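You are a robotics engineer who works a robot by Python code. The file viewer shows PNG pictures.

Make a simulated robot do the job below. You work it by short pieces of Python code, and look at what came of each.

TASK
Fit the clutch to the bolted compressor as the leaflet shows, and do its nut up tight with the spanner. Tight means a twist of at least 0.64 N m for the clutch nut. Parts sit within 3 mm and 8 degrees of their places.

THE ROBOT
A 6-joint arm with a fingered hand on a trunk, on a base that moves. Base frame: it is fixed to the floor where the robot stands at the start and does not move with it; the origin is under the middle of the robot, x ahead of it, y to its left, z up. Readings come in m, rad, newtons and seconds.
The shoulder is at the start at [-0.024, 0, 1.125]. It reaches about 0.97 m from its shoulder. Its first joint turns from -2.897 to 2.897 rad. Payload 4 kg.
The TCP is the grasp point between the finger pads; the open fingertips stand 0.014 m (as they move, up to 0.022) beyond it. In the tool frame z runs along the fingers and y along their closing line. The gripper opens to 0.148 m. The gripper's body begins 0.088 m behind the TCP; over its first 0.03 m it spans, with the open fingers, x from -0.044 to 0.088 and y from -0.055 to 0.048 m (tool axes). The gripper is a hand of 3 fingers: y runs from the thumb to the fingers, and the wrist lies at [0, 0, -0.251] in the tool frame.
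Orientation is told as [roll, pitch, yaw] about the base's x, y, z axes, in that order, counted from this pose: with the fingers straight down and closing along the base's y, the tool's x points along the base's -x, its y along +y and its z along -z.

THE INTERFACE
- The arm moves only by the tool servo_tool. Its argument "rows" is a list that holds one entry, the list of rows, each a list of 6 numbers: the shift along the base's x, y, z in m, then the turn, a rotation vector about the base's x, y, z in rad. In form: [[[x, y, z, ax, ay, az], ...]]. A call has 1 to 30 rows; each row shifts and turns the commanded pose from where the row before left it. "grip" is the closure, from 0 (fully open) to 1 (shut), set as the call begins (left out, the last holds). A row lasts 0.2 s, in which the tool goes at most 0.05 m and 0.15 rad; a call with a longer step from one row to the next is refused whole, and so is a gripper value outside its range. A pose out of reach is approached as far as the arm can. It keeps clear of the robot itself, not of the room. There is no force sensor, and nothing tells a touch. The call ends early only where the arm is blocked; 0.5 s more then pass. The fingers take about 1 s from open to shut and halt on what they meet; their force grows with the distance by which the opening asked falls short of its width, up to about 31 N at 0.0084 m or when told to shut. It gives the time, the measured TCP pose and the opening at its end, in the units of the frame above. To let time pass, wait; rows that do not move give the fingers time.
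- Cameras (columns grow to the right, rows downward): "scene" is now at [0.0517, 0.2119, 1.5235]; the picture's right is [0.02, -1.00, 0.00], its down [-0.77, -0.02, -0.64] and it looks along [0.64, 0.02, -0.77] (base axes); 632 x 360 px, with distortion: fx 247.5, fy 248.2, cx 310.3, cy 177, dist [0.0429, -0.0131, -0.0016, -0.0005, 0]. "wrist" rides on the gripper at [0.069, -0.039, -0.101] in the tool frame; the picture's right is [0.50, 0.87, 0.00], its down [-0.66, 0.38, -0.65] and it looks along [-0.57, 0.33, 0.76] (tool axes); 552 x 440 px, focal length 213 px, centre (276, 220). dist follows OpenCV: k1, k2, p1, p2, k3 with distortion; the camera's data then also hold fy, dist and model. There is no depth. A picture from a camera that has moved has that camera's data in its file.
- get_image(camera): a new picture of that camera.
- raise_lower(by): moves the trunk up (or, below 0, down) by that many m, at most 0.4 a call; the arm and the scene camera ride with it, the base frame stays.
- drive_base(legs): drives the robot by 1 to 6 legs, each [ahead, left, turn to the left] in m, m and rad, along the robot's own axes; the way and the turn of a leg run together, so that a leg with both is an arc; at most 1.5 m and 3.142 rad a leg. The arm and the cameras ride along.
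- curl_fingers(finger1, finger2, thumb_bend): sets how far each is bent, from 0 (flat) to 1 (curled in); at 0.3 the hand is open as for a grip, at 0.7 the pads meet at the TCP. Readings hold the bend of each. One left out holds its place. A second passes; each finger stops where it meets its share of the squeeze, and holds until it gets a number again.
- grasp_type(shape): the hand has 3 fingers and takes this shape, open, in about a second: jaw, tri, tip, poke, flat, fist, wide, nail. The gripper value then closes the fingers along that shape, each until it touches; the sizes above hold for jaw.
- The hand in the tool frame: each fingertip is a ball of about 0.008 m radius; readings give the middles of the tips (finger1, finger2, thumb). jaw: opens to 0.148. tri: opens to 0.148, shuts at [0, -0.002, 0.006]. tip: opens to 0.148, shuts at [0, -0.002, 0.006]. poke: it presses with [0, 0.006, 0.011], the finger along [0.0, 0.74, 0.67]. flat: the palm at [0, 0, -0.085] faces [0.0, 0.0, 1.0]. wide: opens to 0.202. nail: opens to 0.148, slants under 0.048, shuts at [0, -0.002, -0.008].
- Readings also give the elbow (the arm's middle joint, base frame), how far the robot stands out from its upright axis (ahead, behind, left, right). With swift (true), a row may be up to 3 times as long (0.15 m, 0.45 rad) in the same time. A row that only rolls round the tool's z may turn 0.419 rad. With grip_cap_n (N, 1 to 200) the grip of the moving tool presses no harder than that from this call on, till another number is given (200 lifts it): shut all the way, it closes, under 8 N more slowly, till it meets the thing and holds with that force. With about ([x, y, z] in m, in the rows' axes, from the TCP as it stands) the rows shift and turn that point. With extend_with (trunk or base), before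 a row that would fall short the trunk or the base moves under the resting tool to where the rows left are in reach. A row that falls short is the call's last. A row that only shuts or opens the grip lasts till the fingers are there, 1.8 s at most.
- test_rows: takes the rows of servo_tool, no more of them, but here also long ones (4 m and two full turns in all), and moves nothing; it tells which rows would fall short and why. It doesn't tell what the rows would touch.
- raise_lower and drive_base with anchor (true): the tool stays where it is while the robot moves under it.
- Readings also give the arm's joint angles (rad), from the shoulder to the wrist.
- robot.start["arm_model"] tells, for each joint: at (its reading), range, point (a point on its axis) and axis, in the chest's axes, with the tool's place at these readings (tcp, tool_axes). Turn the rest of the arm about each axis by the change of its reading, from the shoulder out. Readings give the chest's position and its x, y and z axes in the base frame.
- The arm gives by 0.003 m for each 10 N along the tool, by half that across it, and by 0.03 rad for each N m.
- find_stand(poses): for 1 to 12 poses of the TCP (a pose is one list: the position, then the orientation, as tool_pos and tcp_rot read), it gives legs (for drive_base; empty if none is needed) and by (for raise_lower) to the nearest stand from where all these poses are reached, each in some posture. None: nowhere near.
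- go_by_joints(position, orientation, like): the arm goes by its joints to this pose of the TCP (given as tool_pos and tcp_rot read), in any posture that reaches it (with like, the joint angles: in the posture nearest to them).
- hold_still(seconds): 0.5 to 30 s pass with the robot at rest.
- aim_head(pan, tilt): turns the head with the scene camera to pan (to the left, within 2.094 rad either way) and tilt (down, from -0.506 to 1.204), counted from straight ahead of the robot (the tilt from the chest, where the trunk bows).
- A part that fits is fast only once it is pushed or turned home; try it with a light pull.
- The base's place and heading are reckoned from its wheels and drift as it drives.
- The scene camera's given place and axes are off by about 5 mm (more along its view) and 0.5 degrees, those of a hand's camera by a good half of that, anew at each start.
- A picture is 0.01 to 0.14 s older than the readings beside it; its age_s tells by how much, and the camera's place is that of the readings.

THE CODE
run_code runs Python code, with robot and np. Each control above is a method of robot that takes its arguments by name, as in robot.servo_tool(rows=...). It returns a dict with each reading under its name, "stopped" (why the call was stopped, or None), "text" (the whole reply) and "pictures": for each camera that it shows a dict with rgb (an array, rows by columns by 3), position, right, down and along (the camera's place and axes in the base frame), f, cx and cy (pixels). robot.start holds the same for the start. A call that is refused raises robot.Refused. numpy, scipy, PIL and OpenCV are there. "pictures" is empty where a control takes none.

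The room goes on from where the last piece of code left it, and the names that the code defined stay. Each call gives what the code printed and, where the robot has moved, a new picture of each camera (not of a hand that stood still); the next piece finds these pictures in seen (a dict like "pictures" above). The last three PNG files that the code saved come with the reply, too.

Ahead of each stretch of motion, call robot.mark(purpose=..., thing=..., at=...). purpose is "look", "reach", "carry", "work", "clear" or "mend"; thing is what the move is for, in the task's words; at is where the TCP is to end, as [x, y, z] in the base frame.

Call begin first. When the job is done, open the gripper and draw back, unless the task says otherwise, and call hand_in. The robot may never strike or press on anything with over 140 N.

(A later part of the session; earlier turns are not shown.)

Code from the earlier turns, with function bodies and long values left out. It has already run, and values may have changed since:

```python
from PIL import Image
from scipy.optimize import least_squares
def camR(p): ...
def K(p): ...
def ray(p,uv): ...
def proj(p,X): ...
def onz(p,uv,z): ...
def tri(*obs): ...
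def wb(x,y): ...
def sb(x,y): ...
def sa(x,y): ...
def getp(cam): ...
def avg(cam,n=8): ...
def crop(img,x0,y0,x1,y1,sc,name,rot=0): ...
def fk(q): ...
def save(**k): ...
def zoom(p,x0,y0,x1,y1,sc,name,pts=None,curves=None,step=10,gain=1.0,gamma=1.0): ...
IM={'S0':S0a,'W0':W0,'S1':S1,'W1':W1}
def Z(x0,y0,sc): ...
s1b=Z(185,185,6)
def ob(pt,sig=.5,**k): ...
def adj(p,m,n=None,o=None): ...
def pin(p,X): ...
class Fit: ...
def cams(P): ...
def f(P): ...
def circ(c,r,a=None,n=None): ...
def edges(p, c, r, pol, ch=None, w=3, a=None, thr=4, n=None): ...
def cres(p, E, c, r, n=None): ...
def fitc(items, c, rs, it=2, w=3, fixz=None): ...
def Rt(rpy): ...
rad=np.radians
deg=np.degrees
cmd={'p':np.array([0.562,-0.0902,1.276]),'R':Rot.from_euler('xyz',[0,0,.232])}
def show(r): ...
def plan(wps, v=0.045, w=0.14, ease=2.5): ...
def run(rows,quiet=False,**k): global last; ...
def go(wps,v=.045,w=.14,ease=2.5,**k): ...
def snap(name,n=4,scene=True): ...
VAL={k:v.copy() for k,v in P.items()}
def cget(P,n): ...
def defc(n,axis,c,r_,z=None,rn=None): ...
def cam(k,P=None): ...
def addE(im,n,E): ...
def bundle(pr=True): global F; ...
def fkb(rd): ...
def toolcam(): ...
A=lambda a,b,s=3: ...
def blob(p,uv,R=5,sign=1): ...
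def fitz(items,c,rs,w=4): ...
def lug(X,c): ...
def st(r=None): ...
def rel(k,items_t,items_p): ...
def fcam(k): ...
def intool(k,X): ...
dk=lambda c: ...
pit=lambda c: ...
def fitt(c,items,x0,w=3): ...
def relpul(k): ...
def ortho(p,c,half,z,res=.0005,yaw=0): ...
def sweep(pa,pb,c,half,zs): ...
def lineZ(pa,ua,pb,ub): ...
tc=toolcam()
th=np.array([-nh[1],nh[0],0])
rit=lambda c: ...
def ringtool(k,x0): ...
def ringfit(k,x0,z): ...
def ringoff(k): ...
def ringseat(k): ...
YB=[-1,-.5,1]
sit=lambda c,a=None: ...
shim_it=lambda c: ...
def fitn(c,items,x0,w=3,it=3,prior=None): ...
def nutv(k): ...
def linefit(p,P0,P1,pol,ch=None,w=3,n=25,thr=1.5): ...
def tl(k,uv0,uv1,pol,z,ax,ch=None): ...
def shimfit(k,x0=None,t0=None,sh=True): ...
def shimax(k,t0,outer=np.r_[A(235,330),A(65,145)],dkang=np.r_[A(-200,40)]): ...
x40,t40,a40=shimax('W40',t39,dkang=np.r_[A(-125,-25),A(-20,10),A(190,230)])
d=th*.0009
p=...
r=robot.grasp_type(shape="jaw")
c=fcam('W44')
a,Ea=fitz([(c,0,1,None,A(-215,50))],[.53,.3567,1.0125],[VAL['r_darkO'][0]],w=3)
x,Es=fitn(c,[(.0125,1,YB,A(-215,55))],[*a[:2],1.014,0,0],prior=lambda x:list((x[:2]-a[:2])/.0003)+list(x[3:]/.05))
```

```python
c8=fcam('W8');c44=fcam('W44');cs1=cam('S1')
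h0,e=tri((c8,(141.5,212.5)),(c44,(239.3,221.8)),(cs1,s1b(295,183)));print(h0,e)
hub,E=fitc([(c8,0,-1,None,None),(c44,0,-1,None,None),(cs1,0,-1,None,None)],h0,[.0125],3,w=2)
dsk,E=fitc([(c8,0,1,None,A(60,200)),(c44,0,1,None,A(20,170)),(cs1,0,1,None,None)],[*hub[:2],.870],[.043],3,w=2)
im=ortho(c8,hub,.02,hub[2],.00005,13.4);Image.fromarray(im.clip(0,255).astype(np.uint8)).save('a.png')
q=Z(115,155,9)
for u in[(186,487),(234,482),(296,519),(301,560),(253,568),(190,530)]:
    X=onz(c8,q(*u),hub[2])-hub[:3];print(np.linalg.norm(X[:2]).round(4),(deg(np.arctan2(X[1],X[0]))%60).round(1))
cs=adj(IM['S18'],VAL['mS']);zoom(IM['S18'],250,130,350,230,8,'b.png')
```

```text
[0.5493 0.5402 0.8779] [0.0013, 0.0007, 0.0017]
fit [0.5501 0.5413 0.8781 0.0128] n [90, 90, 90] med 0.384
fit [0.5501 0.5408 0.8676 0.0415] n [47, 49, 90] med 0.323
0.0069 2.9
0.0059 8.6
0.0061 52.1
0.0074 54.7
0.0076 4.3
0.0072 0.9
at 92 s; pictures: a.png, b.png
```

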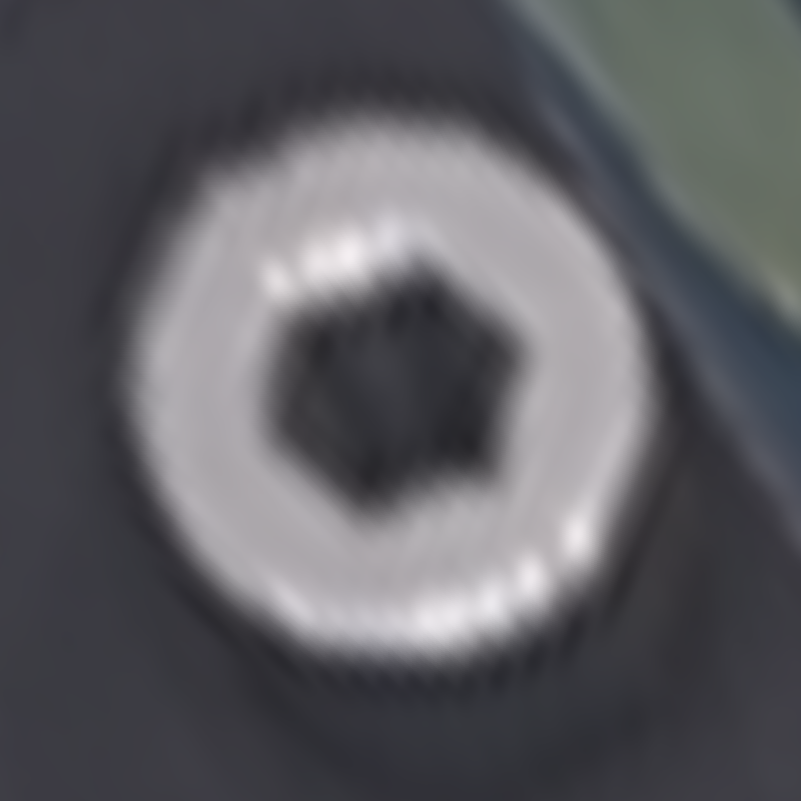

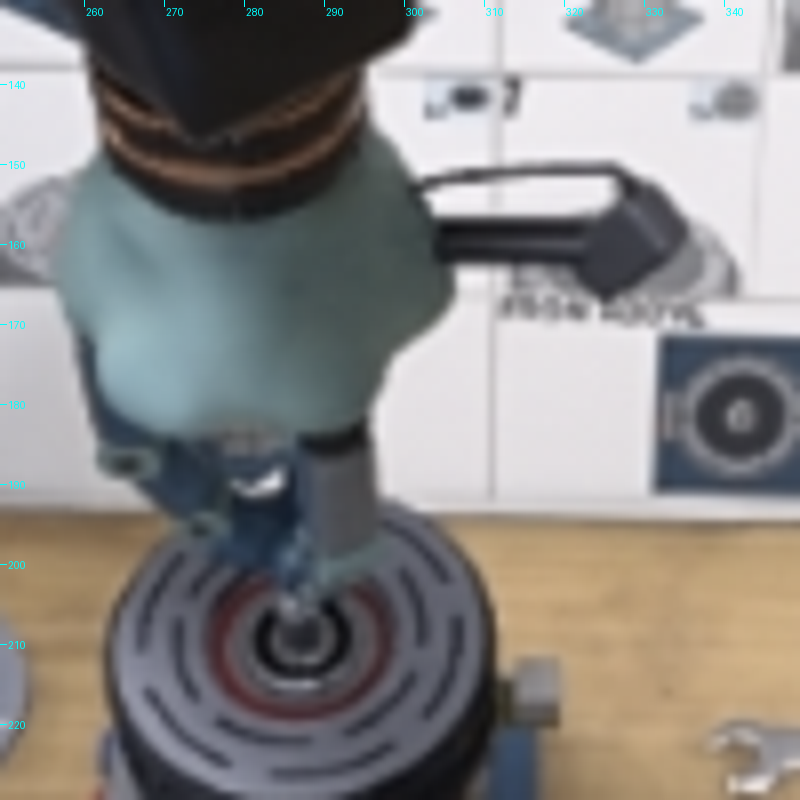

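```python
robot.mark(purpose="reach",thing="clutch plate",at=[0.55,0.541,0.882])
r=go([([0.533,0.385,1.075],66),([0.545,0.49,1.06],38),([0.5515,0.538,0.99],18),([0.5515,0.541,0.915],15)],v=.04,ease=2,grip=.71);st()
snap('45',scene=False,n=6);c=fcam('W45')
hub45,E=fitc([(c,0,-1,None,None)],hub[:3],[.0128],3,w=4,fixz=.8785)
zoom(IM['W45'],225,120,325,220,10,'a.png',gamma=.7,curves=E)
```

```text
t 94.9 pos [0.5488, 0.5418, 0.9155] rot [0.003, 0.0, 0.266] w 0.0432 stopped None
  cmd [0.5515 0.541  0.915 ] yaw [ 0.  0. 15.] err mm [-2.7  0.8  0.5] mrad [3. 1. 4.]
  bend [0.59, 0.59, 0.58] tips [[0.0249, 0.0137, 0.0061], [-0.025, 0.0136, 0.0052], [-0.0003, -0.0303, 0.0055]] 
  q [-0.78, 0.836, 0.0, 1.204, -0.108, 1.007, -0.77] chest [0.1784, -0.0011, 1.1294]
  FK [0.549  0.5423 0.9152] [ 0.18 -0.04 15.23] FK-cmd [-2.5  1.3  0.2]
fit [0.551  0.5408 0.8785 0.0128] n [88] med 0.097
at 95 s; pictures: scene, wrist, a.png
```

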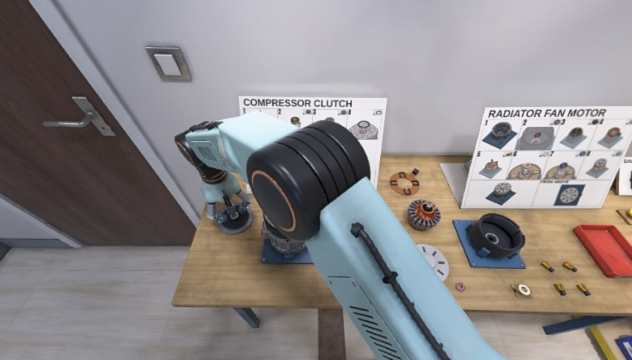

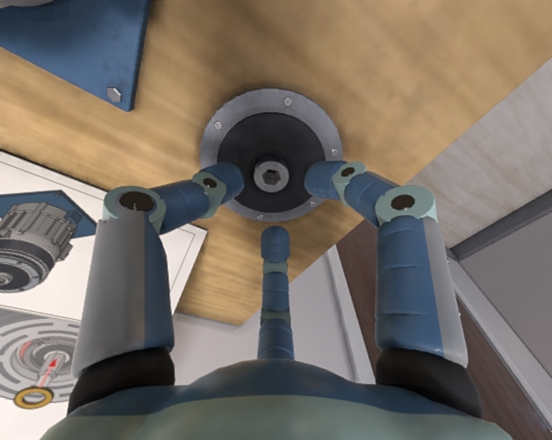

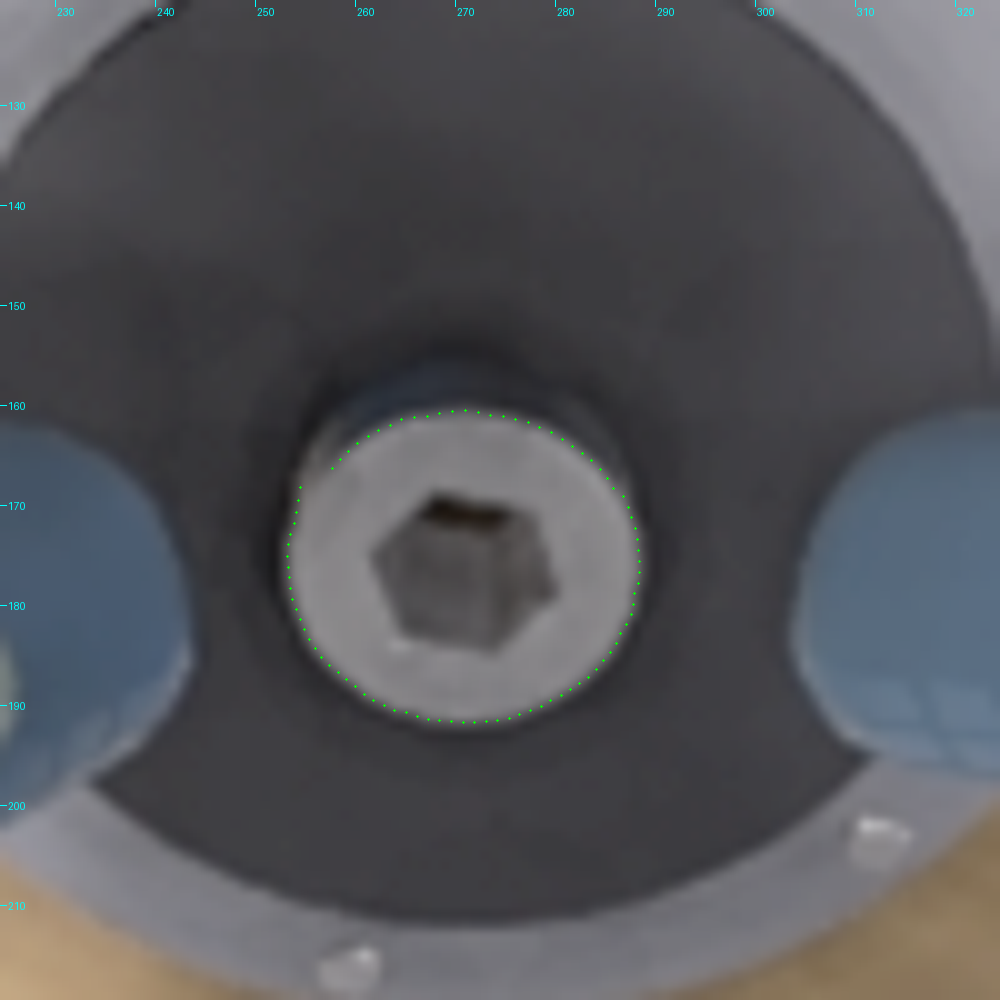

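```python
def hexfit(c,x0,af,ang,pol,w=2,ch=None,sides=range(6),fixaf=False,thr=3):
    # corners at ang+60k; pol +1: brighter outward
    x=np.r_[x0[:2],af,rad(ang)];z=x0[2]
    for it in range(3):
        ES=[]
        for s in sides:
            a0=x[3]+s*np.pi/3;Rr=x[2]/np.sqrt(3);P2=circ([*x[:2],z],Rr,np.array([a0,a0+np.pi/3]));u=pin(c,[P2[0]*.8+P2[1]*.2,P2[0]*.2+P2[1]*.8])
            t=u[1]-u[0];N=np.array([-t[1],t[0]]);sg=np.sign(N@(u.mean(0)-pin(c,[*x[:2],z])[0]))
            E=linefit(c,u[0],u[1],pol*sg,ch,w if it==0 else 1.3,9,thr);ES.append((s,E))
        def f(y):
            o=[np.array([(onz(c,e,z)[:2]-y[:2])@[np.cos(y[3]+(s+.5)*np.pi/3),np.sin(y[3]+(s+.5)*np.pi/3)]-y[2]/2 for e in E])*2e3 for s,E in ES]
            return np.concatenate(o+([[(y[2]-af)*1e5]] if fixaf else []))
        o=least_squares(f,x,x_scale=[1e-3,1e-3,1e-3,.1],loss='cauchy',f_scale=.3);x=o.x
    print('hex',x[:3],'ang',deg(x[3]).round(2),[len(E) for s,E in ES],np.median(abs(o.fun)).round(2));return np.r_[x[:3],deg(x[3])],[np.vstack([E for s,E in ES])]
hx,E=hexfit(c,hub45[:3],.0124,1,1)
d45,E=fitc([(c,0,1,None,np.r_[A(-5,95),A(150,300)])],[*hub45[:2],.868],[.0415],3,w=3,fixz=.868)
def rivets(k,uvs,cen,z,R=5):
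    c=fcam(k);out=[]
    for u in uvs:
        X=onz(c,u,z)-cen;out.append(deg(np.arctan2(X[1],X[0])));print('  rivet r',np.linalg.norm(X[:2]).round(4),'ang',(out[-1]%60).round(2))
rivets('W45',[(288,101.5),(218.3,125.3),(335,152),(259.5,216),(312.2,203.3)],d45[:3],.867)
p=cmd['p']+[.0019,-.0015,0]
r=go([([p[0],p[1],.896],None),([p[0],p[1],.8822],None)],v=.012,ease=1.5,quiet=True);st();print(r['fingertips'])
r=run([[0]*6],grip=1.0,grip_cap_n=200);st()
snap('46',scene=False,n=6);c=fcam('W46')
zoom(IM['W46'],225,150,325,250,10,'a.png',gamma=.7)
```

```text
hex [0.5509 0.5409 0.0123] ang 1.42 [9, 9, 9, 9, 9, 9] 0.15
fit [0.5511 0.541  0.868  0.0414] n [84] med 0.2
  rivet r 0.0484 ang 31.76
  rivet r 0.0479 ang 31.97
  rivet r 0.0489 ang 31.96
  rivet r 0.0479 ang 31.58
  rivet r 0.0479 ang 32.76
  FK [0.5522 0.5396 0.8842] [ 0.28  0.02 15.22] FK-cmd [-1.2  0.1  2. ]
[[0.0259, 0.0145, 0.0064], [-0.0257, 0.0141, 0.0057], [-0.0003, -0.0303, 0.0055]]
t 97.1 pos [0.5514, 0.5391, 0.8839] rot [0.004, 0.0, 0.266] w 0.0263 stopped None
  cmd [0.5534 0.5395 0.8822] yaw [ 0.  0. 15.] err mm [-2.  -0.4  1.7] mrad [4. 1. 4.]
  bend [0.63, 0.63, 0.63] tips [[0.0186, 0.009, 0.0063], [-0.0177, 0.0103, 0.0064], [0.0, -0.0202, 0.0061]] 
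  q [-0.77, 0.88, 0.0, 1.215, -0.108, 0.949, -0.775] chest [0.1782, -0.0013, 1.1294]
  FK [0.5511 0.5406 0.8836] [ 0.38 -0.05 15.23] FK-cmd [-2.3  1.1  1.4]
at 97 s; pictures: scene, wrist, a.png
```

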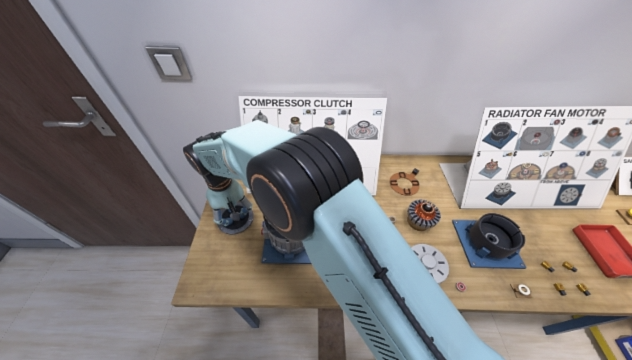

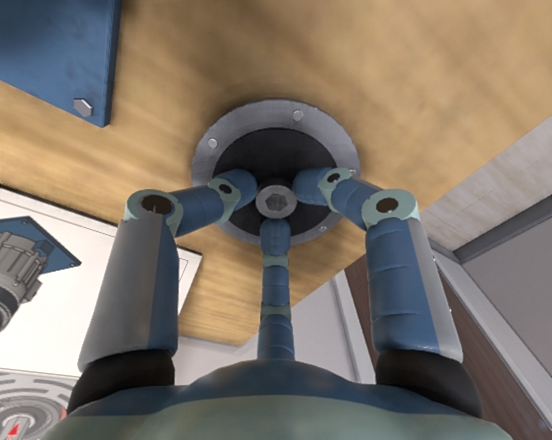

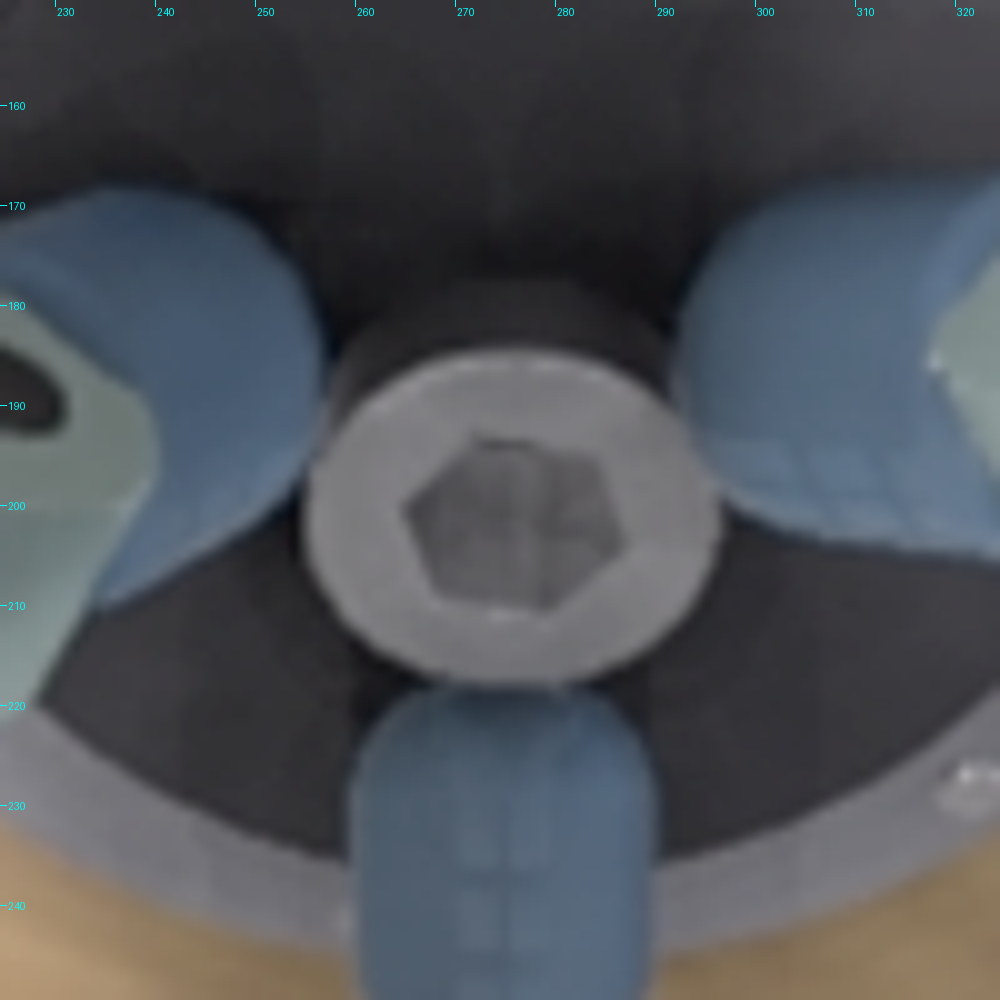

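```python
c45=fcam('W45');c46=fcam('W46')
for z in(.8785,.881):
    fitc([(c45,0,-1,None,None)],[*hub45[:2],z],[.0127],3,w=3,fixz=z);fitc([(c46,0,-1,None,np.r_[A(180,270),A(300,375),A(75,150)])],[*hub45[:2],z],[.0127],3,w=3,fixz=z)
for z in(.868,.871):
    fitc([(c45,0,1,None,np.r_[A(-5,95),A(150,300)])],[*hub45[:2],z],[.0412],3,w=3,fixz=z);fitc([(c46,0,1,None,np.r_[A(-10,25),A(65,100),A(175,275)])],[*hub45[:2],z],[.0412],3,w=4,fixz=z)
robot.mark(purpose="carry",thing="clutch plate",at=[0.53,0.357,1.035])
r=run([[0,0,.004,0,0,0],[0,0,.008,0,0,0],[0,0,.01,0,0,0]]);st()
snap('47',scene=False,n=6)
a=zoom(IM['W46'],185,90,365,260,3.3,'a.png',gamma=.7);b=zoom(IM['W47'],185,90,365,260,3.3,'a.png',gamma=.7)
Image.fromarray(np.hstack([a,b])).save('a.png')
```

```text
fit [0.551  0.5408 0.8785 0.0128] n [88] med 0.09
fit [0.5505 0.5413 0.8785 0.0128] n [80] med 0.096
fit [0.5499 0.5398 0.881  0.0125] n [88] med 0.088
fit [0.5492 0.5399 0.881  0.0125] n [80] med 0.099
fit [0.5511 0.541  0.868  0.0414] n [84] med 0.196
fit [0.5505 0.5414 0.868  0.0416] n [58] med 0.108
fit [0.5499 0.5399 0.871  0.0405] n [84] med 0.192
fit [0.5491 0.54   0.871  0.0406] n [58] med 0.101
t 98.3 pos [0.5531, 0.5412, 0.9036] rot [0.003, 0.0, 0.266] w 0.0057 stopped None
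  cmd [0.5534 0.5395 0.9042] yaw [ 0.  0. 15.] err mm [-0.3  1.7 -0.6] mrad [3. 1. 4.]
  bend [0.69, 0.69, 0.68] tips [[0.0096, 0.0051, 0.0061], [-0.0086, 0.0045, 0.0058], [-0.0009, -0.0113, 0.0052]] 
  q [-0.771, 0.852, 0.0, 1.208, -0.108, 0.988, -0.777] chest [0.1784, -0.0011, 1.1294]
  FK [0.5526 0.5394 0.9033] [ 0.12  0.04 15.22] FK-cmd [-0.8 -0.1 -0.9]
at 98 s; pictures: scene, wrist, a.png
```

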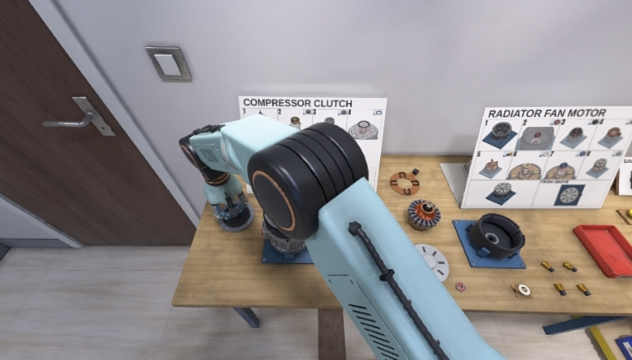

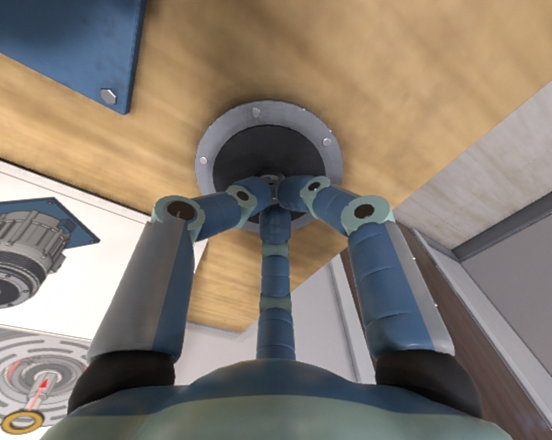

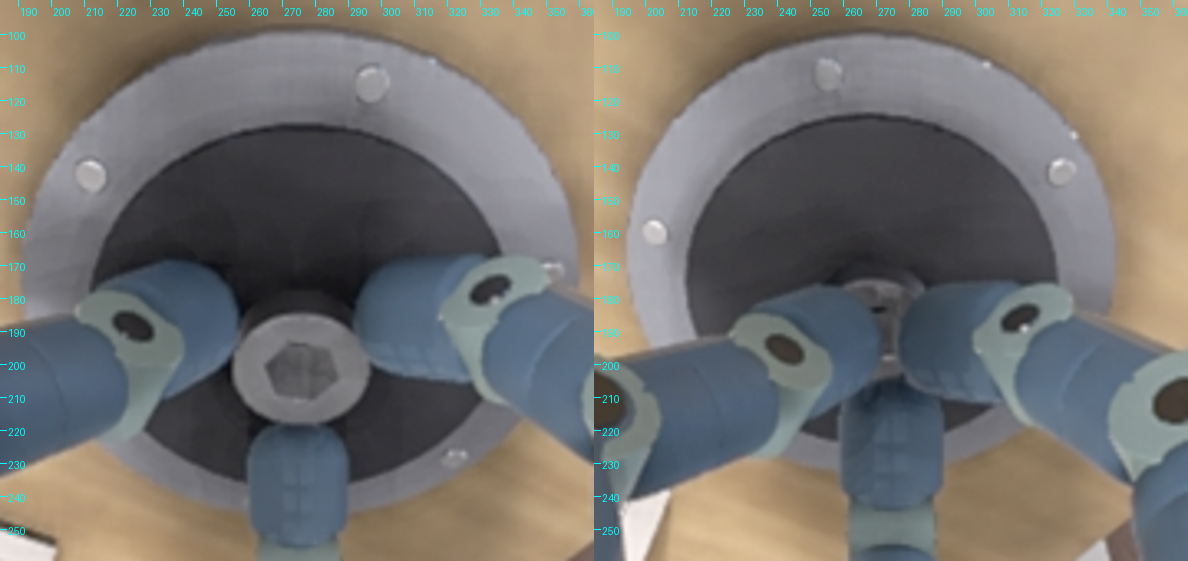

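```python
robot.mark(purpose="mend",thing="clutch plate (grip anew with the nails)",at=[0.553,0.539,0.87])
r=run([[0,0,.005,0,0,0]],quiet=True)
r=robot.grasp_type(shape="nail");last=r
r=run([[0]*6],grip=.73,quiet=True)
r=go([([cmd['p'][0]+.001,cmd['p'][1]-.001,.888],None)],v=.01,ease=1.5);st()
snap('48',scene=False,n=6);c=fcam('W48')
zoom(IM['W48'],175,90,375,270,6,'a.png',gamma=.7)
```

```text
t 103.9 pos [0.5539, 0.5386, 0.8873] rot [0.001, 0.0, 0.266] w 0.0387 stopped None
  cmd [0.5544 0.5385 0.888 ] yaw [ 0.  0. 15.] err mm [-0.5  0.1 -0.7] mrad [1. 0. 4.]
  bend [0.63, 0.64, 0.52] tips [[0.0238, 0.0143, -0.0076], [-0.0242, 0.0136, -0.008], [-0.0001, -0.0281, -0.0077]] 
  q [-0.766, 0.874, 0.0, 1.213, -0.11, 0.96, -0.778] chest [0.1784, -0.001, 1.1294]
  FK [0.554  0.5384 0.8875] [ 0.13 -0.   15.2 ] FK-cmd [-0.4 -0.1 -0.5]
at 104 s; pictures: scene, wrist, a.png
```

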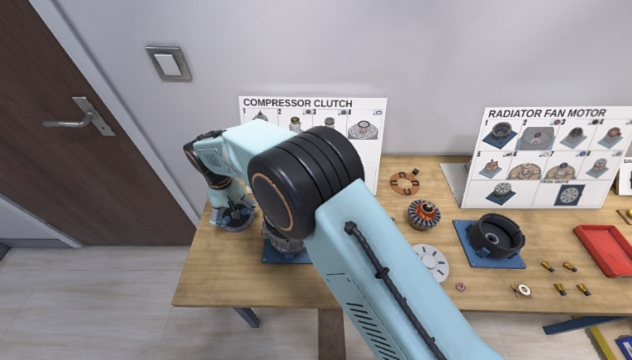

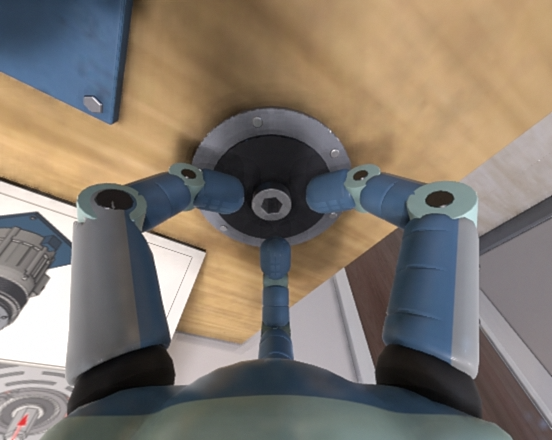

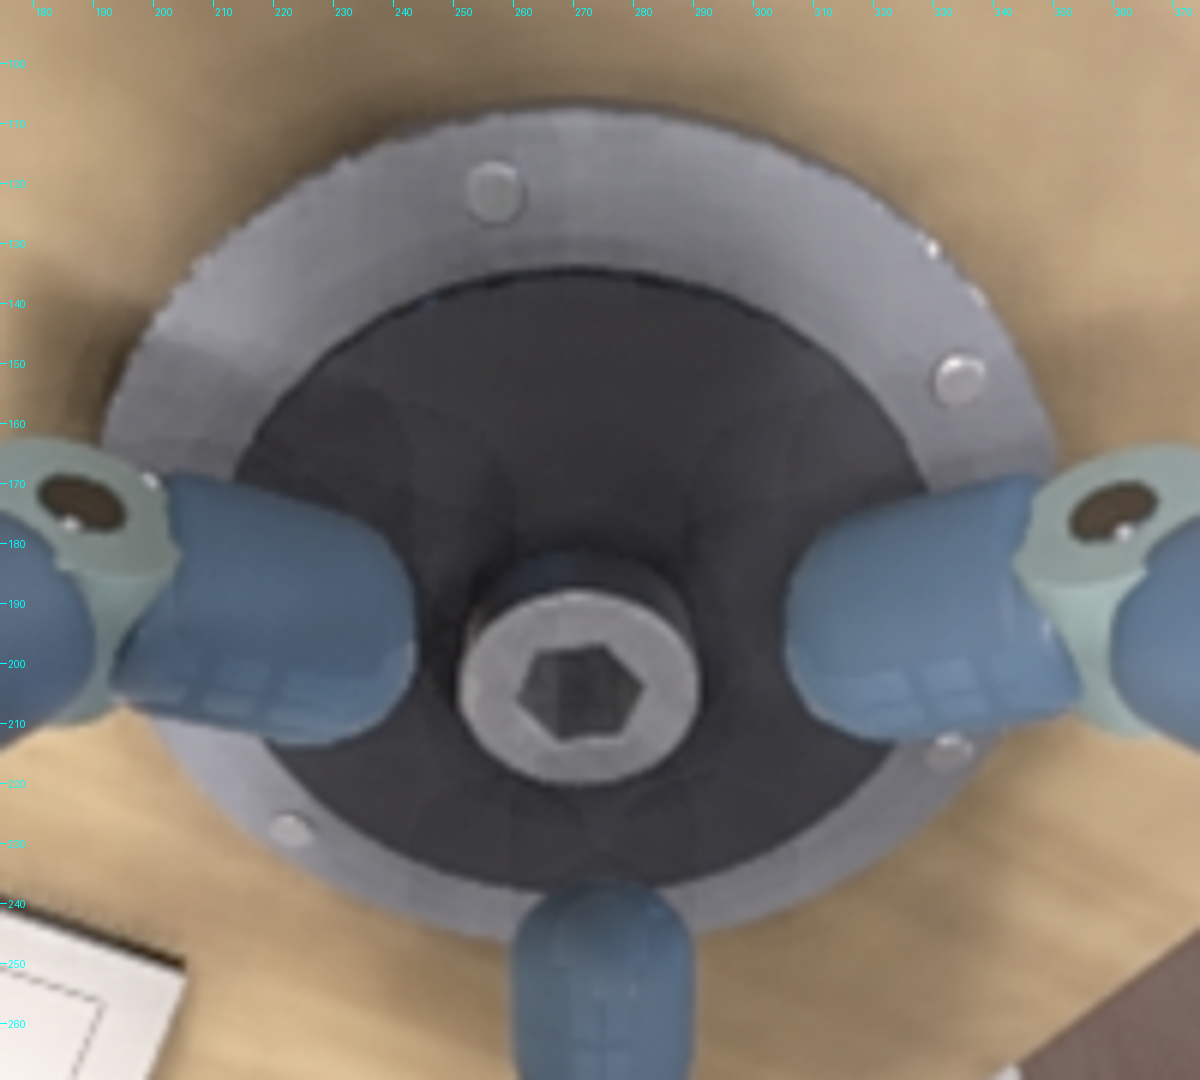

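```python
c=fcam('W48');X0=onz(c,(270.5,204),.880)
Eh=edges(c,X0,.0127,-1,None,3);ctr=X0[:2]
Ed=edges(c,[*ctr,.869],.0412,1,None,3,np.r_[A(-15,33),A(57,100)])  # far top edge of dark disc
Eb=edges(c,[*ctr,.868],.0412,1,None,3,A(172,278))  # near foot of dark disc
Er=edges(c,[*ctr,.866],.055,1,[1,0,-1],3,np.r_[A(-15,33),A(57,100)]) # far top edge of rim
En=edges(c,[*ctr,.866],.055,-1,None,3,A(175,275)) # near top edge of rim
def f(x):
    cx,cy,zh,rh,zd,rd,zb_,zr,rr=x
    return np.r_[cres(c,Eh,[cx,cy,zh],rh),cres(c,Ed,[cx,cy,zd],rd),cres(c,Eb,[cx,cy,zb_],rd),cres(c,Er,[cx,cy,zr],rr),cres(c,En,[cx,cy,zr],rr),(zb_-zr)*1e4,(zr-.8665)*1e4]
o=least_squares(f,[*ctr,.88,.0126,.87,.041,.867,.8665,.055],x_scale=1e-3,loss='cauchy',f_scale=.3);print(o.x,np.median(abs(o.fun)));PL=o.x
hx,E=hexfit(c,[*PL[:3]],.0124,40,1)
rivets('W48',[(256.5,121),(334,152.3),(223,227.5),(332.5,214)],np.r_[PL[:2],0],.868)
zoom(IM['W48'],175,90,375,270,6,'a.png',gamma=.7,curves=[Eh,Ed,Eb,Er,En,pin(c,circ([*PL[:2],PL[4]],PL[3],A(140,310,6)))])
```

```text
[0.5588 0.5403 0.879  0.0128 0.8695 0.0409 0.8665 0.8665 0.0544] 0.08808856605162273
hex [0.5587 0.5403 0.0122] ang 23.28 [9, 9, 9, 9, 9, 9] 0.14
  rivet r 0.0486 ang 53.76
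  rivet r 0.0484 ang 54.41
  rivet r 0.0481 ang 53.38
  rivet r 0.0478 ang 54.86
at 104 s; pictures: a.png
```

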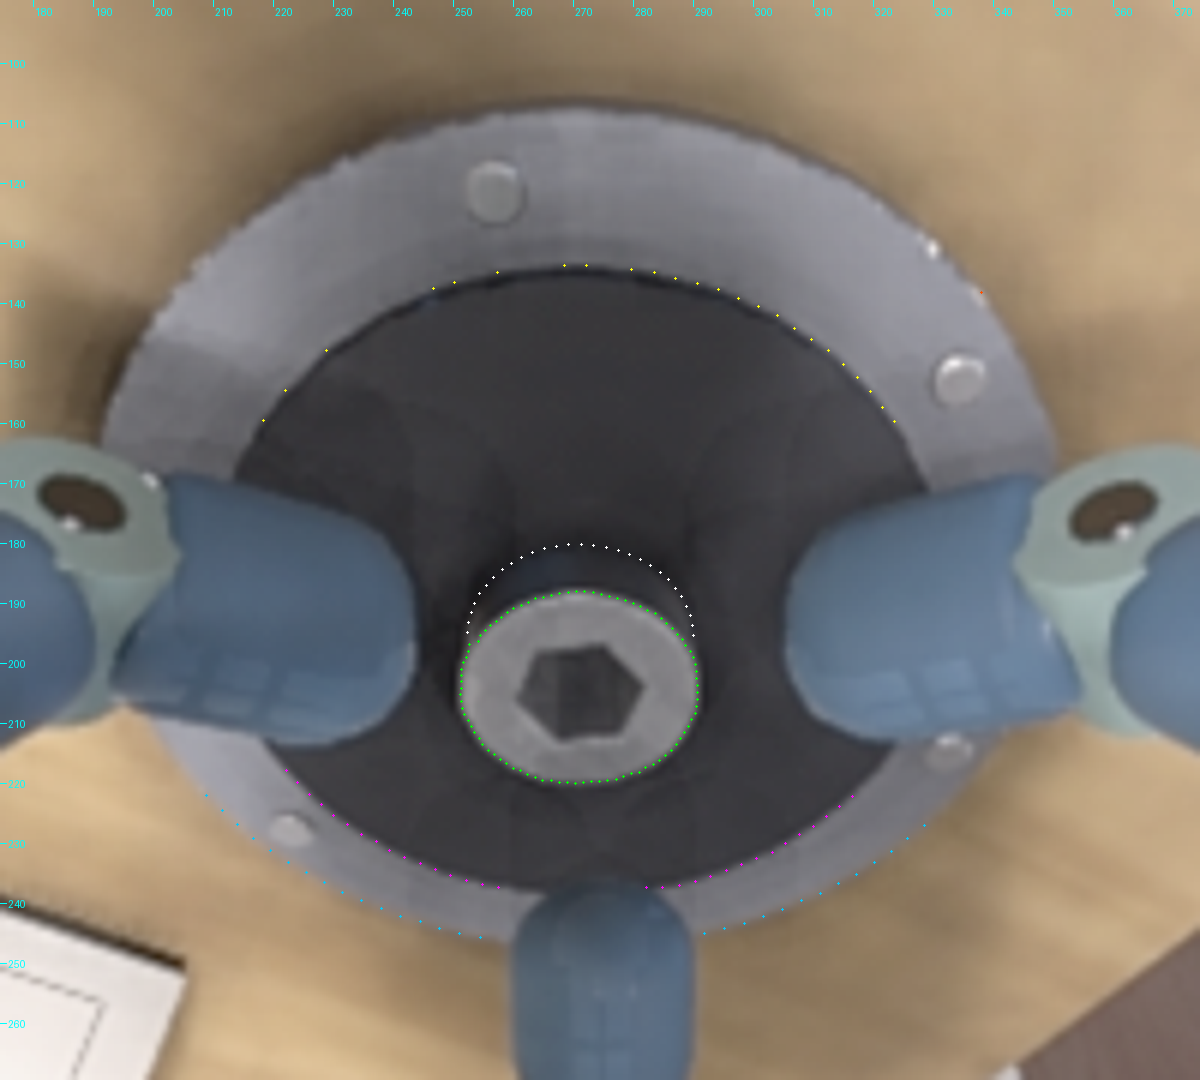

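```python
r=run([[.003,.001,-.004,0,0,0],[.001,.0002,-.007,0,0,0],[0,0,-.004,0,0,0]],quiet=True);p=st()
base=p[2]-cmd['p'][2]
for i in range(4):
    r=run([[0,0,-.002,0,0,0]],quiet=True);p=st()
    if p[2]-cmd['p'][2]>base+.001:break
print(r['fingertips'])
snap('49',scene=False,n=6);c=fcam('W49')
for z in(.879,.8815):
    fitc([(c,0,-1,None,None)],[*PL[:2],z],[.0127],3,w=4,fixz=z);fitc([(fcam('W48'),0,-1,None,None)],[*PL[:2],z],[.0127],3,w=4,fixz=z)
zoom(IM['W49'],215,160,335,270,9,'a.png',gamma=.7)
```

```text
FK [0.5579 0.5391 0.8717] [ 0.12  0.04 15.23] FK-cmd [-0.5 -0.6 -1.3]
  FK [0.5577 0.5392 0.8698] [ 0.13  0.04 15.24] FK-cmd [-0.7 -0.5 -1.2]
  FK [0.5574 0.5391 0.8687] [ 0.23 -0.04 15.15] FK-cmd [-1.  -0.6 -0.3]
  FK [0.5573 0.5396 0.8688] [ 0.3   0.01 15.19] FK-cmd [-1.1 -0.1  1.8]
[[0.0238, 0.0143, -0.0076], [-0.0242, 0.0136, -0.008], [-0.0001, -0.0281, -0.0077]]
fit [0.5586 0.5409 0.879  0.0128] n [90] med 0.1
fit [0.5588 0.5403 0.879  0.0128] n [90] med 0.099
fit [0.557  0.5394 0.8815 0.0124] n [90] med 0.1
fit [0.5574 0.539  0.8815 0.0125] n [90] med 0.099
at 106 s; pictures: scene, wrist, a.png
```

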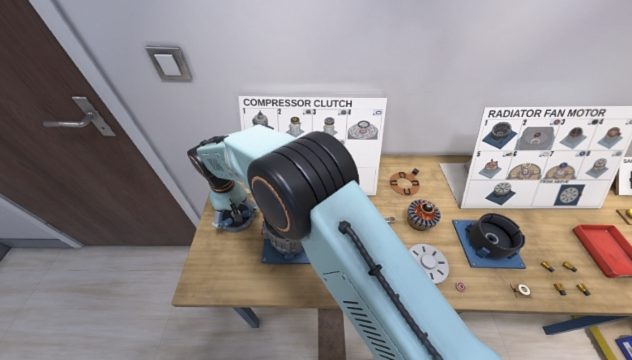

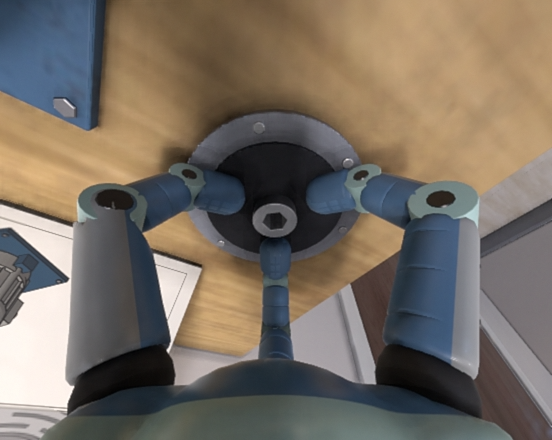

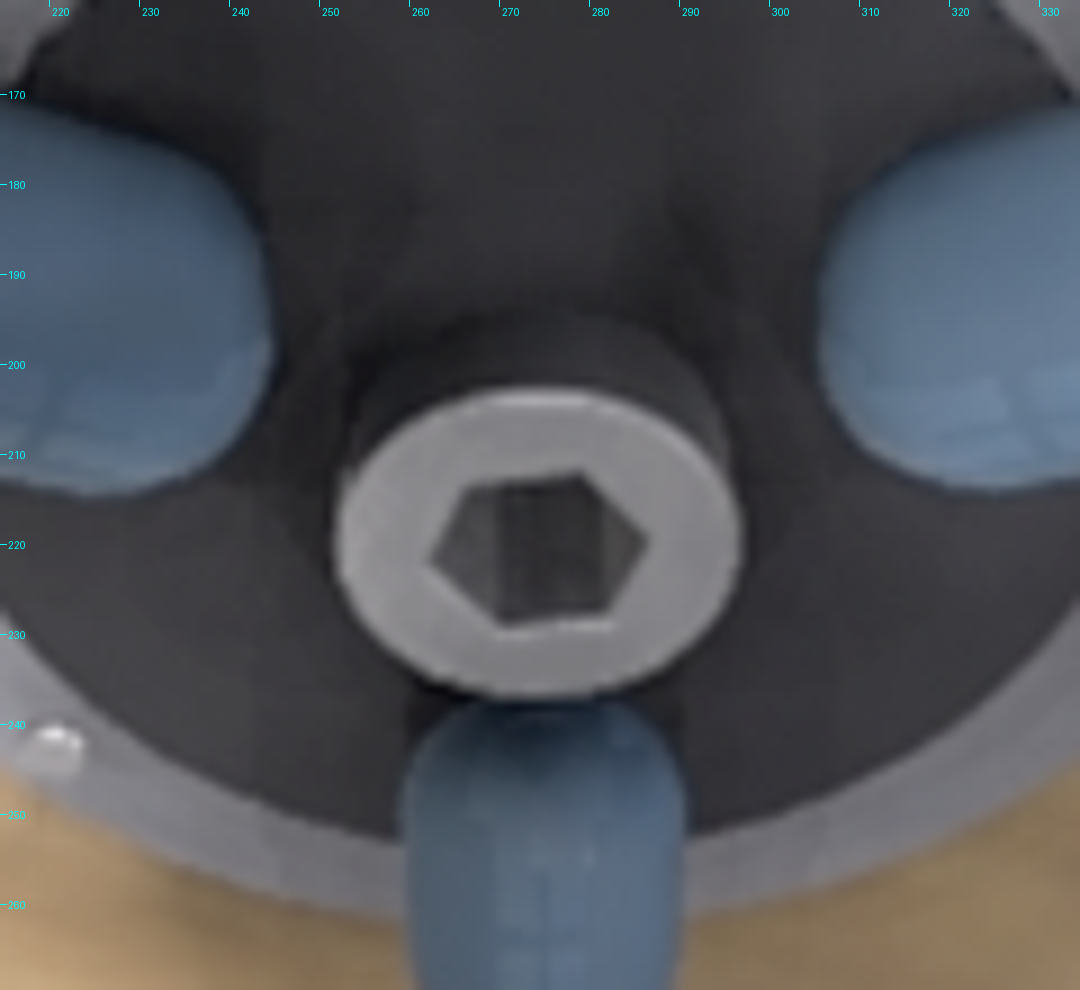

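```python
r=run([[0,0,.0018,0,0,0]],quiet=True);st()
r=run([[0]*6],grip=1.0,grip_cap_n=12);st()
r=robot.hold_still(seconds=.5);last=r;show(r)
snap('50',scene=False,n=4)
zoom(IM['W50'],215,160,335,270,9,'a.png',gamma=.7,pts=pin(tc,np.array(last['fingertips'])))
```

```text
FK [0.5568 0.5388 0.8686] [ 0.21  0.11 15.08] FK-cmd [-1.6 -0.9 -0.2]
t 108.2 pos [0.5561, 0.5381, 0.87] rot [0.003, 0.0, 0.266] w 0.0201 stopped None
  cmd [0.5584 0.5397 0.8688] yaw [ 0.  0. 15.] err mm [-2.3 -1.6  1.2] mrad [3. 1. 4.]
  bend [0.71, 0.69, 0.58] tips [[0.0143, 0.0085, -0.0084], [-0.0168, 0.0096, -0.0082], [-0.0002, -0.0178, -0.0075]] 
  q [-0.759, 0.909, 0.0, 1.201, -0.11, 0.935, -0.782] chest [0.1785, -0.0012, 1.1294]
  FK [0.5575 0.539  0.8686] [ 0.23 -0.03 15.15] FK-cmd [-0.9 -0.7 -0.2]
t 108.7 pos [0.5559, 0.5381, 0.8698] rot [0.003, 0.0, 0.266] w 0.0188 stopped None
  cmd [0.5584 0.5397 0.8688] yaw [ 0.  0. 15.] err mm [-2.5 -1.6  1. ] mrad [3. 1. 4.]
  bend [0.72, 0.7, 0.58] tips [[0.0127, 0.008, -0.0084], [-0.016, 0.0083, -0.009], [0.0007, -0.0174, -0.0084]] 
  q [-0.759, 0.909, 0.0, 1.203, -0.11, 0.935, -0.784] chest [0.1784, -0.001, 1.1294]
at 109 s; pictures: scene, wrist, a.png
```

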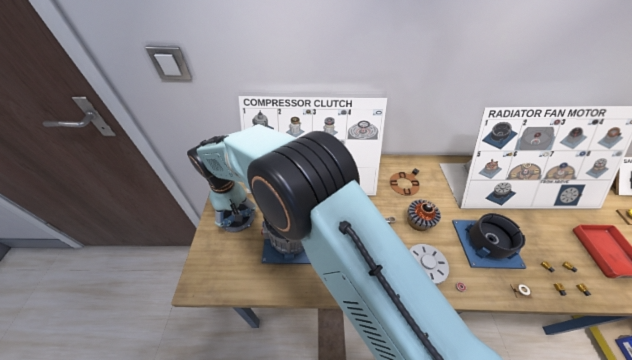

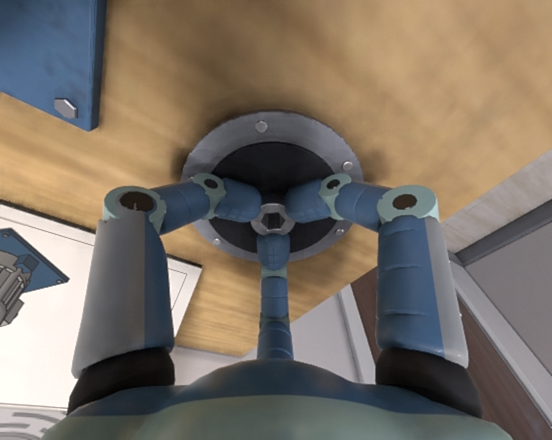

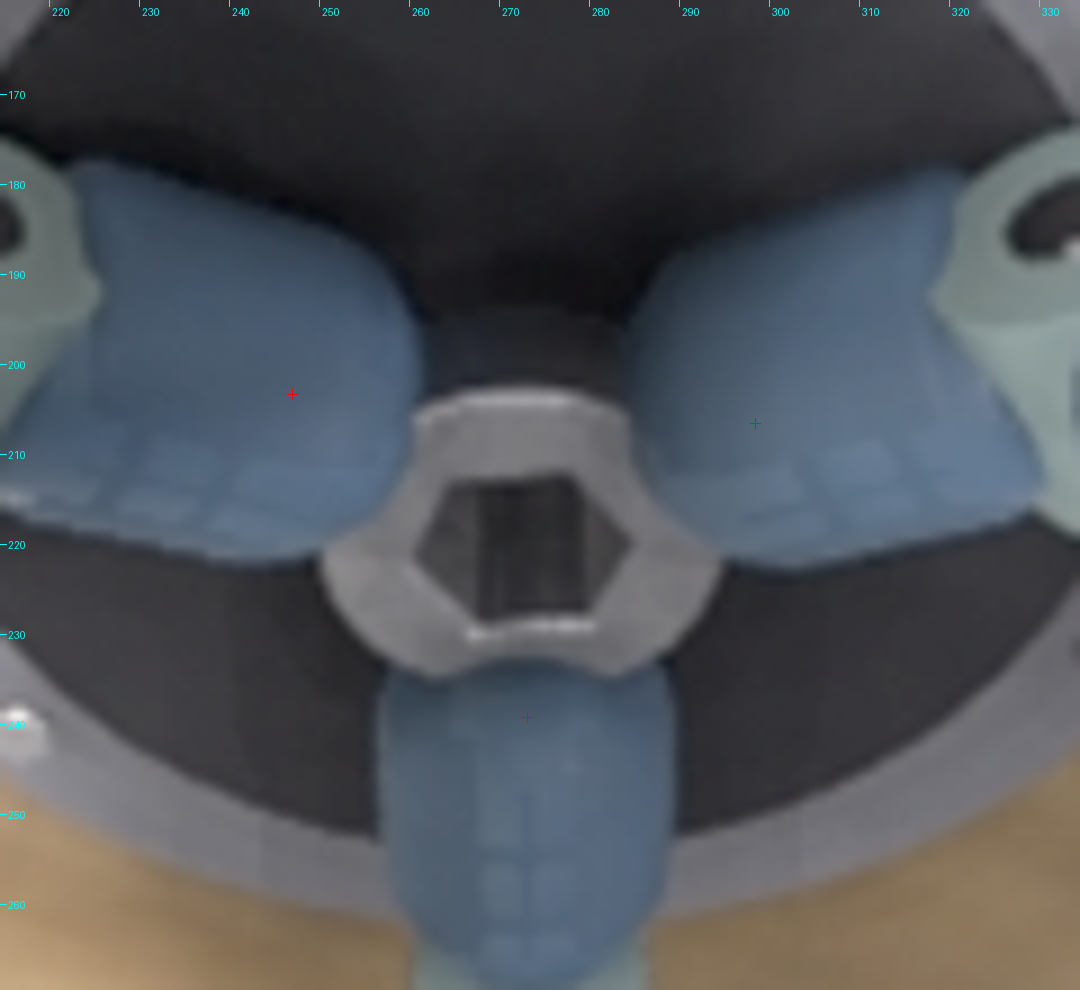

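```python
robot.mark(purpose="carry",thing="clutch plate",at=[0.53,0.357,1.022])
r=run([[0,0,.003,0,0,0],[0,0,.005,0,0,0],[0,0,.008,0,0,0]]);st()
snap('51',scene=False,n=6)
a=zoom(IM['W50'],175,95,375,275,3,'a.png',gamma=.7);b=zoom(IM['W51'],175,95,375,275,3,'a.png',gamma=.7)
Image.fromarray(np.hstack([a,b])).save('a.png')
```

```text
t 109.7 pos [0.5566, 0.5396, 0.8833] rot [0.003, 0.0, 0.266] w 0.0184 stopped None
  cmd [0.5584 0.5397 0.8848] yaw [ 0.  0. 15.] err mm [-1.8 -0.1 -1.5] mrad [3. 1. 4.]
  bend [0.72, 0.7, 0.58] tips [[0.0136, 0.0076, -0.0082], [-0.016, 0.0083, -0.009], [0.0007, -0.0174, -0.0084]] 
  q [-0.761, 0.885, 0.0, 1.201, -0.108, 0.96, -0.784] chest [0.1785, -0.0009, 1.1294]
  FK [0.5574 0.539  0.8839] [ 0.19  0.03 15.19] FK-cmd [-1.  -0.7 -0.9]
at 110 s; pictures: scene, wrist, a.png
```

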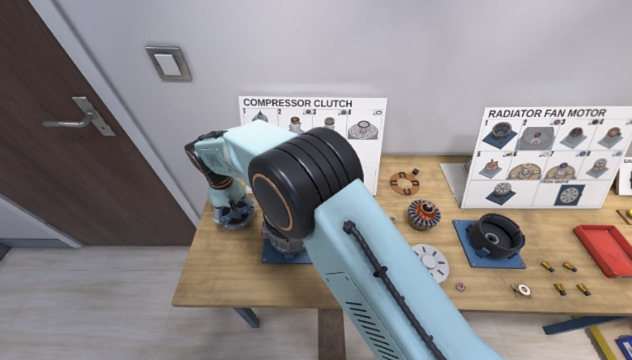

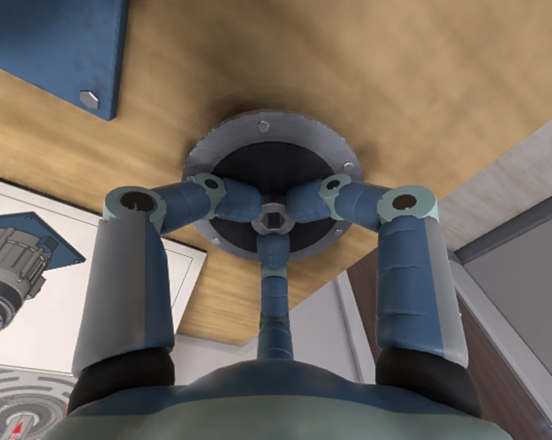

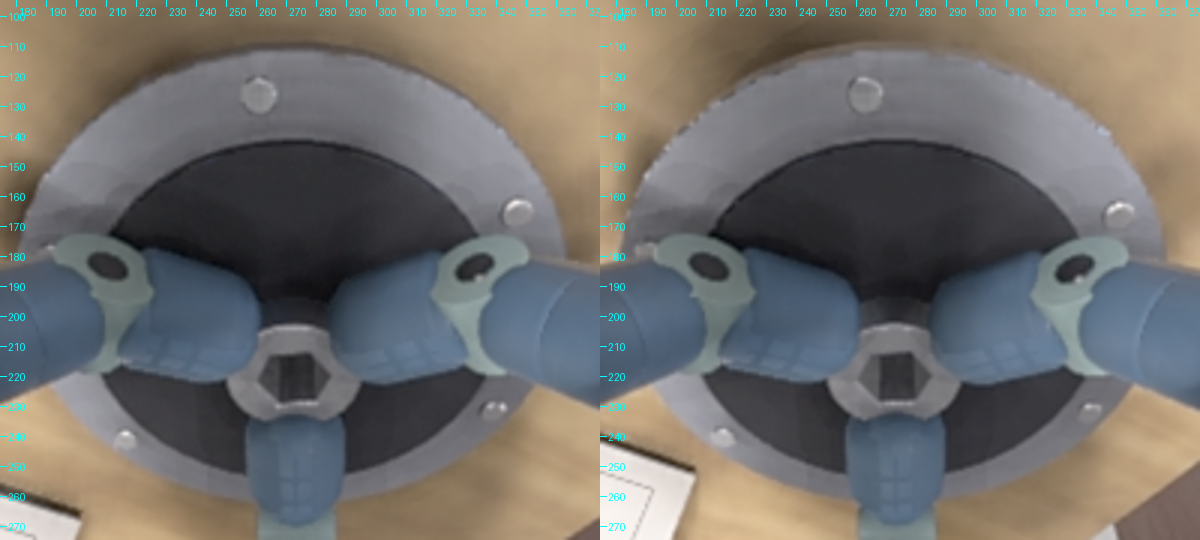

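```python
ZH=.8800-.8686  # hub top over the TCP
def platefit(k,ang0,t0=np.array([0,0,-ZH]),sides=range(6)):
    c=fcam(k);p,e=fkb(IM[k]['rd']);X=p+Rt(e)@t0
    hx,E=hexfit(c,X,.0123,ang0,1,sides=sides)
    t=intool(k,[*hx[:2],X[2]]);print('tool',t,'hex-yaw',hx[3]-deg(e[2]));return hx,t,E
hx,tP,E=platefit('W51',23)
rivets('W51',[(263,126),(347.7,165.7),(215.5,240),(338.3,230.7)],np.r_[hx[:2],0],fkb(last)[0][2]+.001)
# shaft hexagon from the earlier close views
for k,zt in(('W26',1.0325),('W12',1.0325),('W43',1.0335)):
    c=fcam(k);im=ortho(c,[.530,.3568],.012,zt,.00005,13.6);IM[k]['o']=np.clip(255*(im.clip(0,255)/255)**.6,0,255)
Image.fromarray(np.hstack([IM[k]['o'] for k in('W26','W12','W43')]).astype(np.uint8)).save('a.png')
psi=15+13.6-hx[3];print(psi)
```

```text
hex [0.5584 0.5386 0.0121] ang 20.51 [9, 9, 9, 9, 9, 9] 0.16
tool [-0.0008 -0.0005 -0.0114] hex-yaw 5.317590878591929
  rivet r 0.0477 ang 49.96
  rivet r 0.0477 ang 51.04
  rivet r 0.0472 ang 49.27
  rivet r 0.0465 ang 52.04
8.093571477163685
at 110 s; pictures: a.png
```

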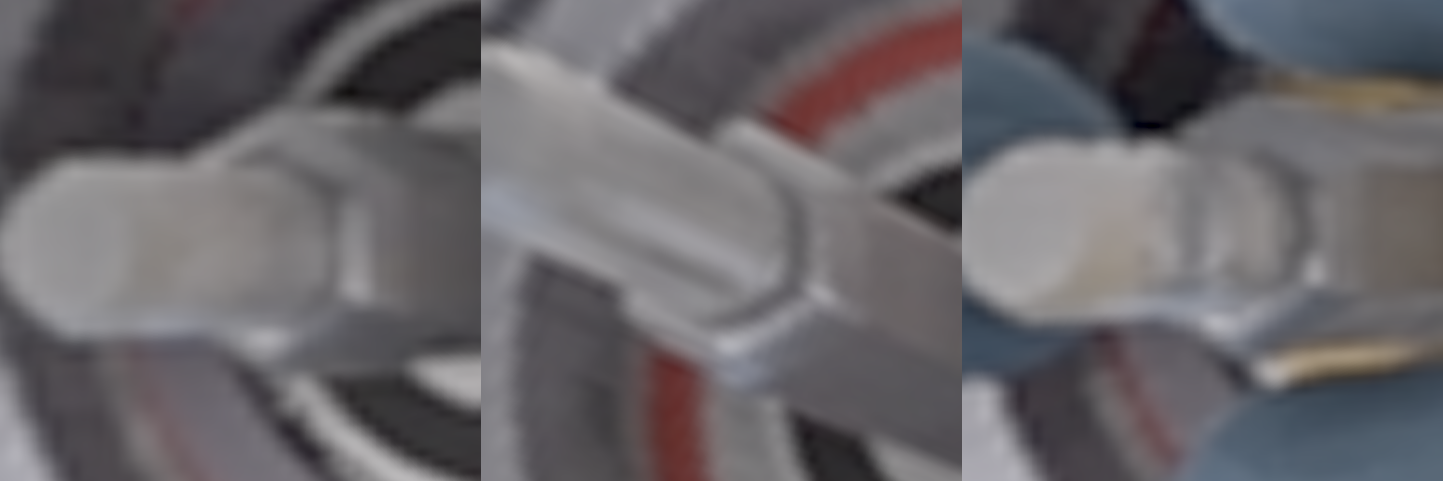

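```python
r=go([([0.558,0.537,0.95],14),([0.553,0.51,1.04],12),([0.538,0.42,1.073],9),([0.531,0.363,1.07],8.1),([0.5307,0.3577,1.054],8.1)],v=.032,ease=3);st()
snap('52',scene=False,n=6)
hx,tP,E=platefit('W52',13.6,tP)
zoom(IM['W52'],165,60,385,280,5,'a.png',gamma=.7,curves=E)
```

```text
t 112.7 pos [0.5319, 0.3568, 1.0539] rot [-0.003, -0.001, 0.14] w 0.0178 stopped None
  cmd [0.5307 0.3577 1.054 ] yaw [0.  0.  8.1] err mm [ 1.2 -0.9 -0.1] mrad [-3. -1. -1.]
  bend [0.71, 0.7, 0.58] tips [[0.0136, 0.0076, -0.0082], [-0.0144, 0.009, -0.0083], [0.0007, -0.0174, -0.0084]] 
  q [-0.627, 0.25, 0.0, 1.794, -0.094, 0.993, -0.803] chest [0.1786, -0.0008, 1.1294]
  FK [0.5304 0.3565 1.0536] [-0.1   0.01  8.02] FK-cmd [-0.3 -1.2 -0.4]
hex [0.5308 0.3563 0.012 ] ang 14.79 [9, 9, 9, 9, 9, 9] 0.1
tool [-0.0004 -0.0002 -0.0114] hex-yaw 6.77035490567707
at 113 s; pictures: scene, wrist, a.png
```

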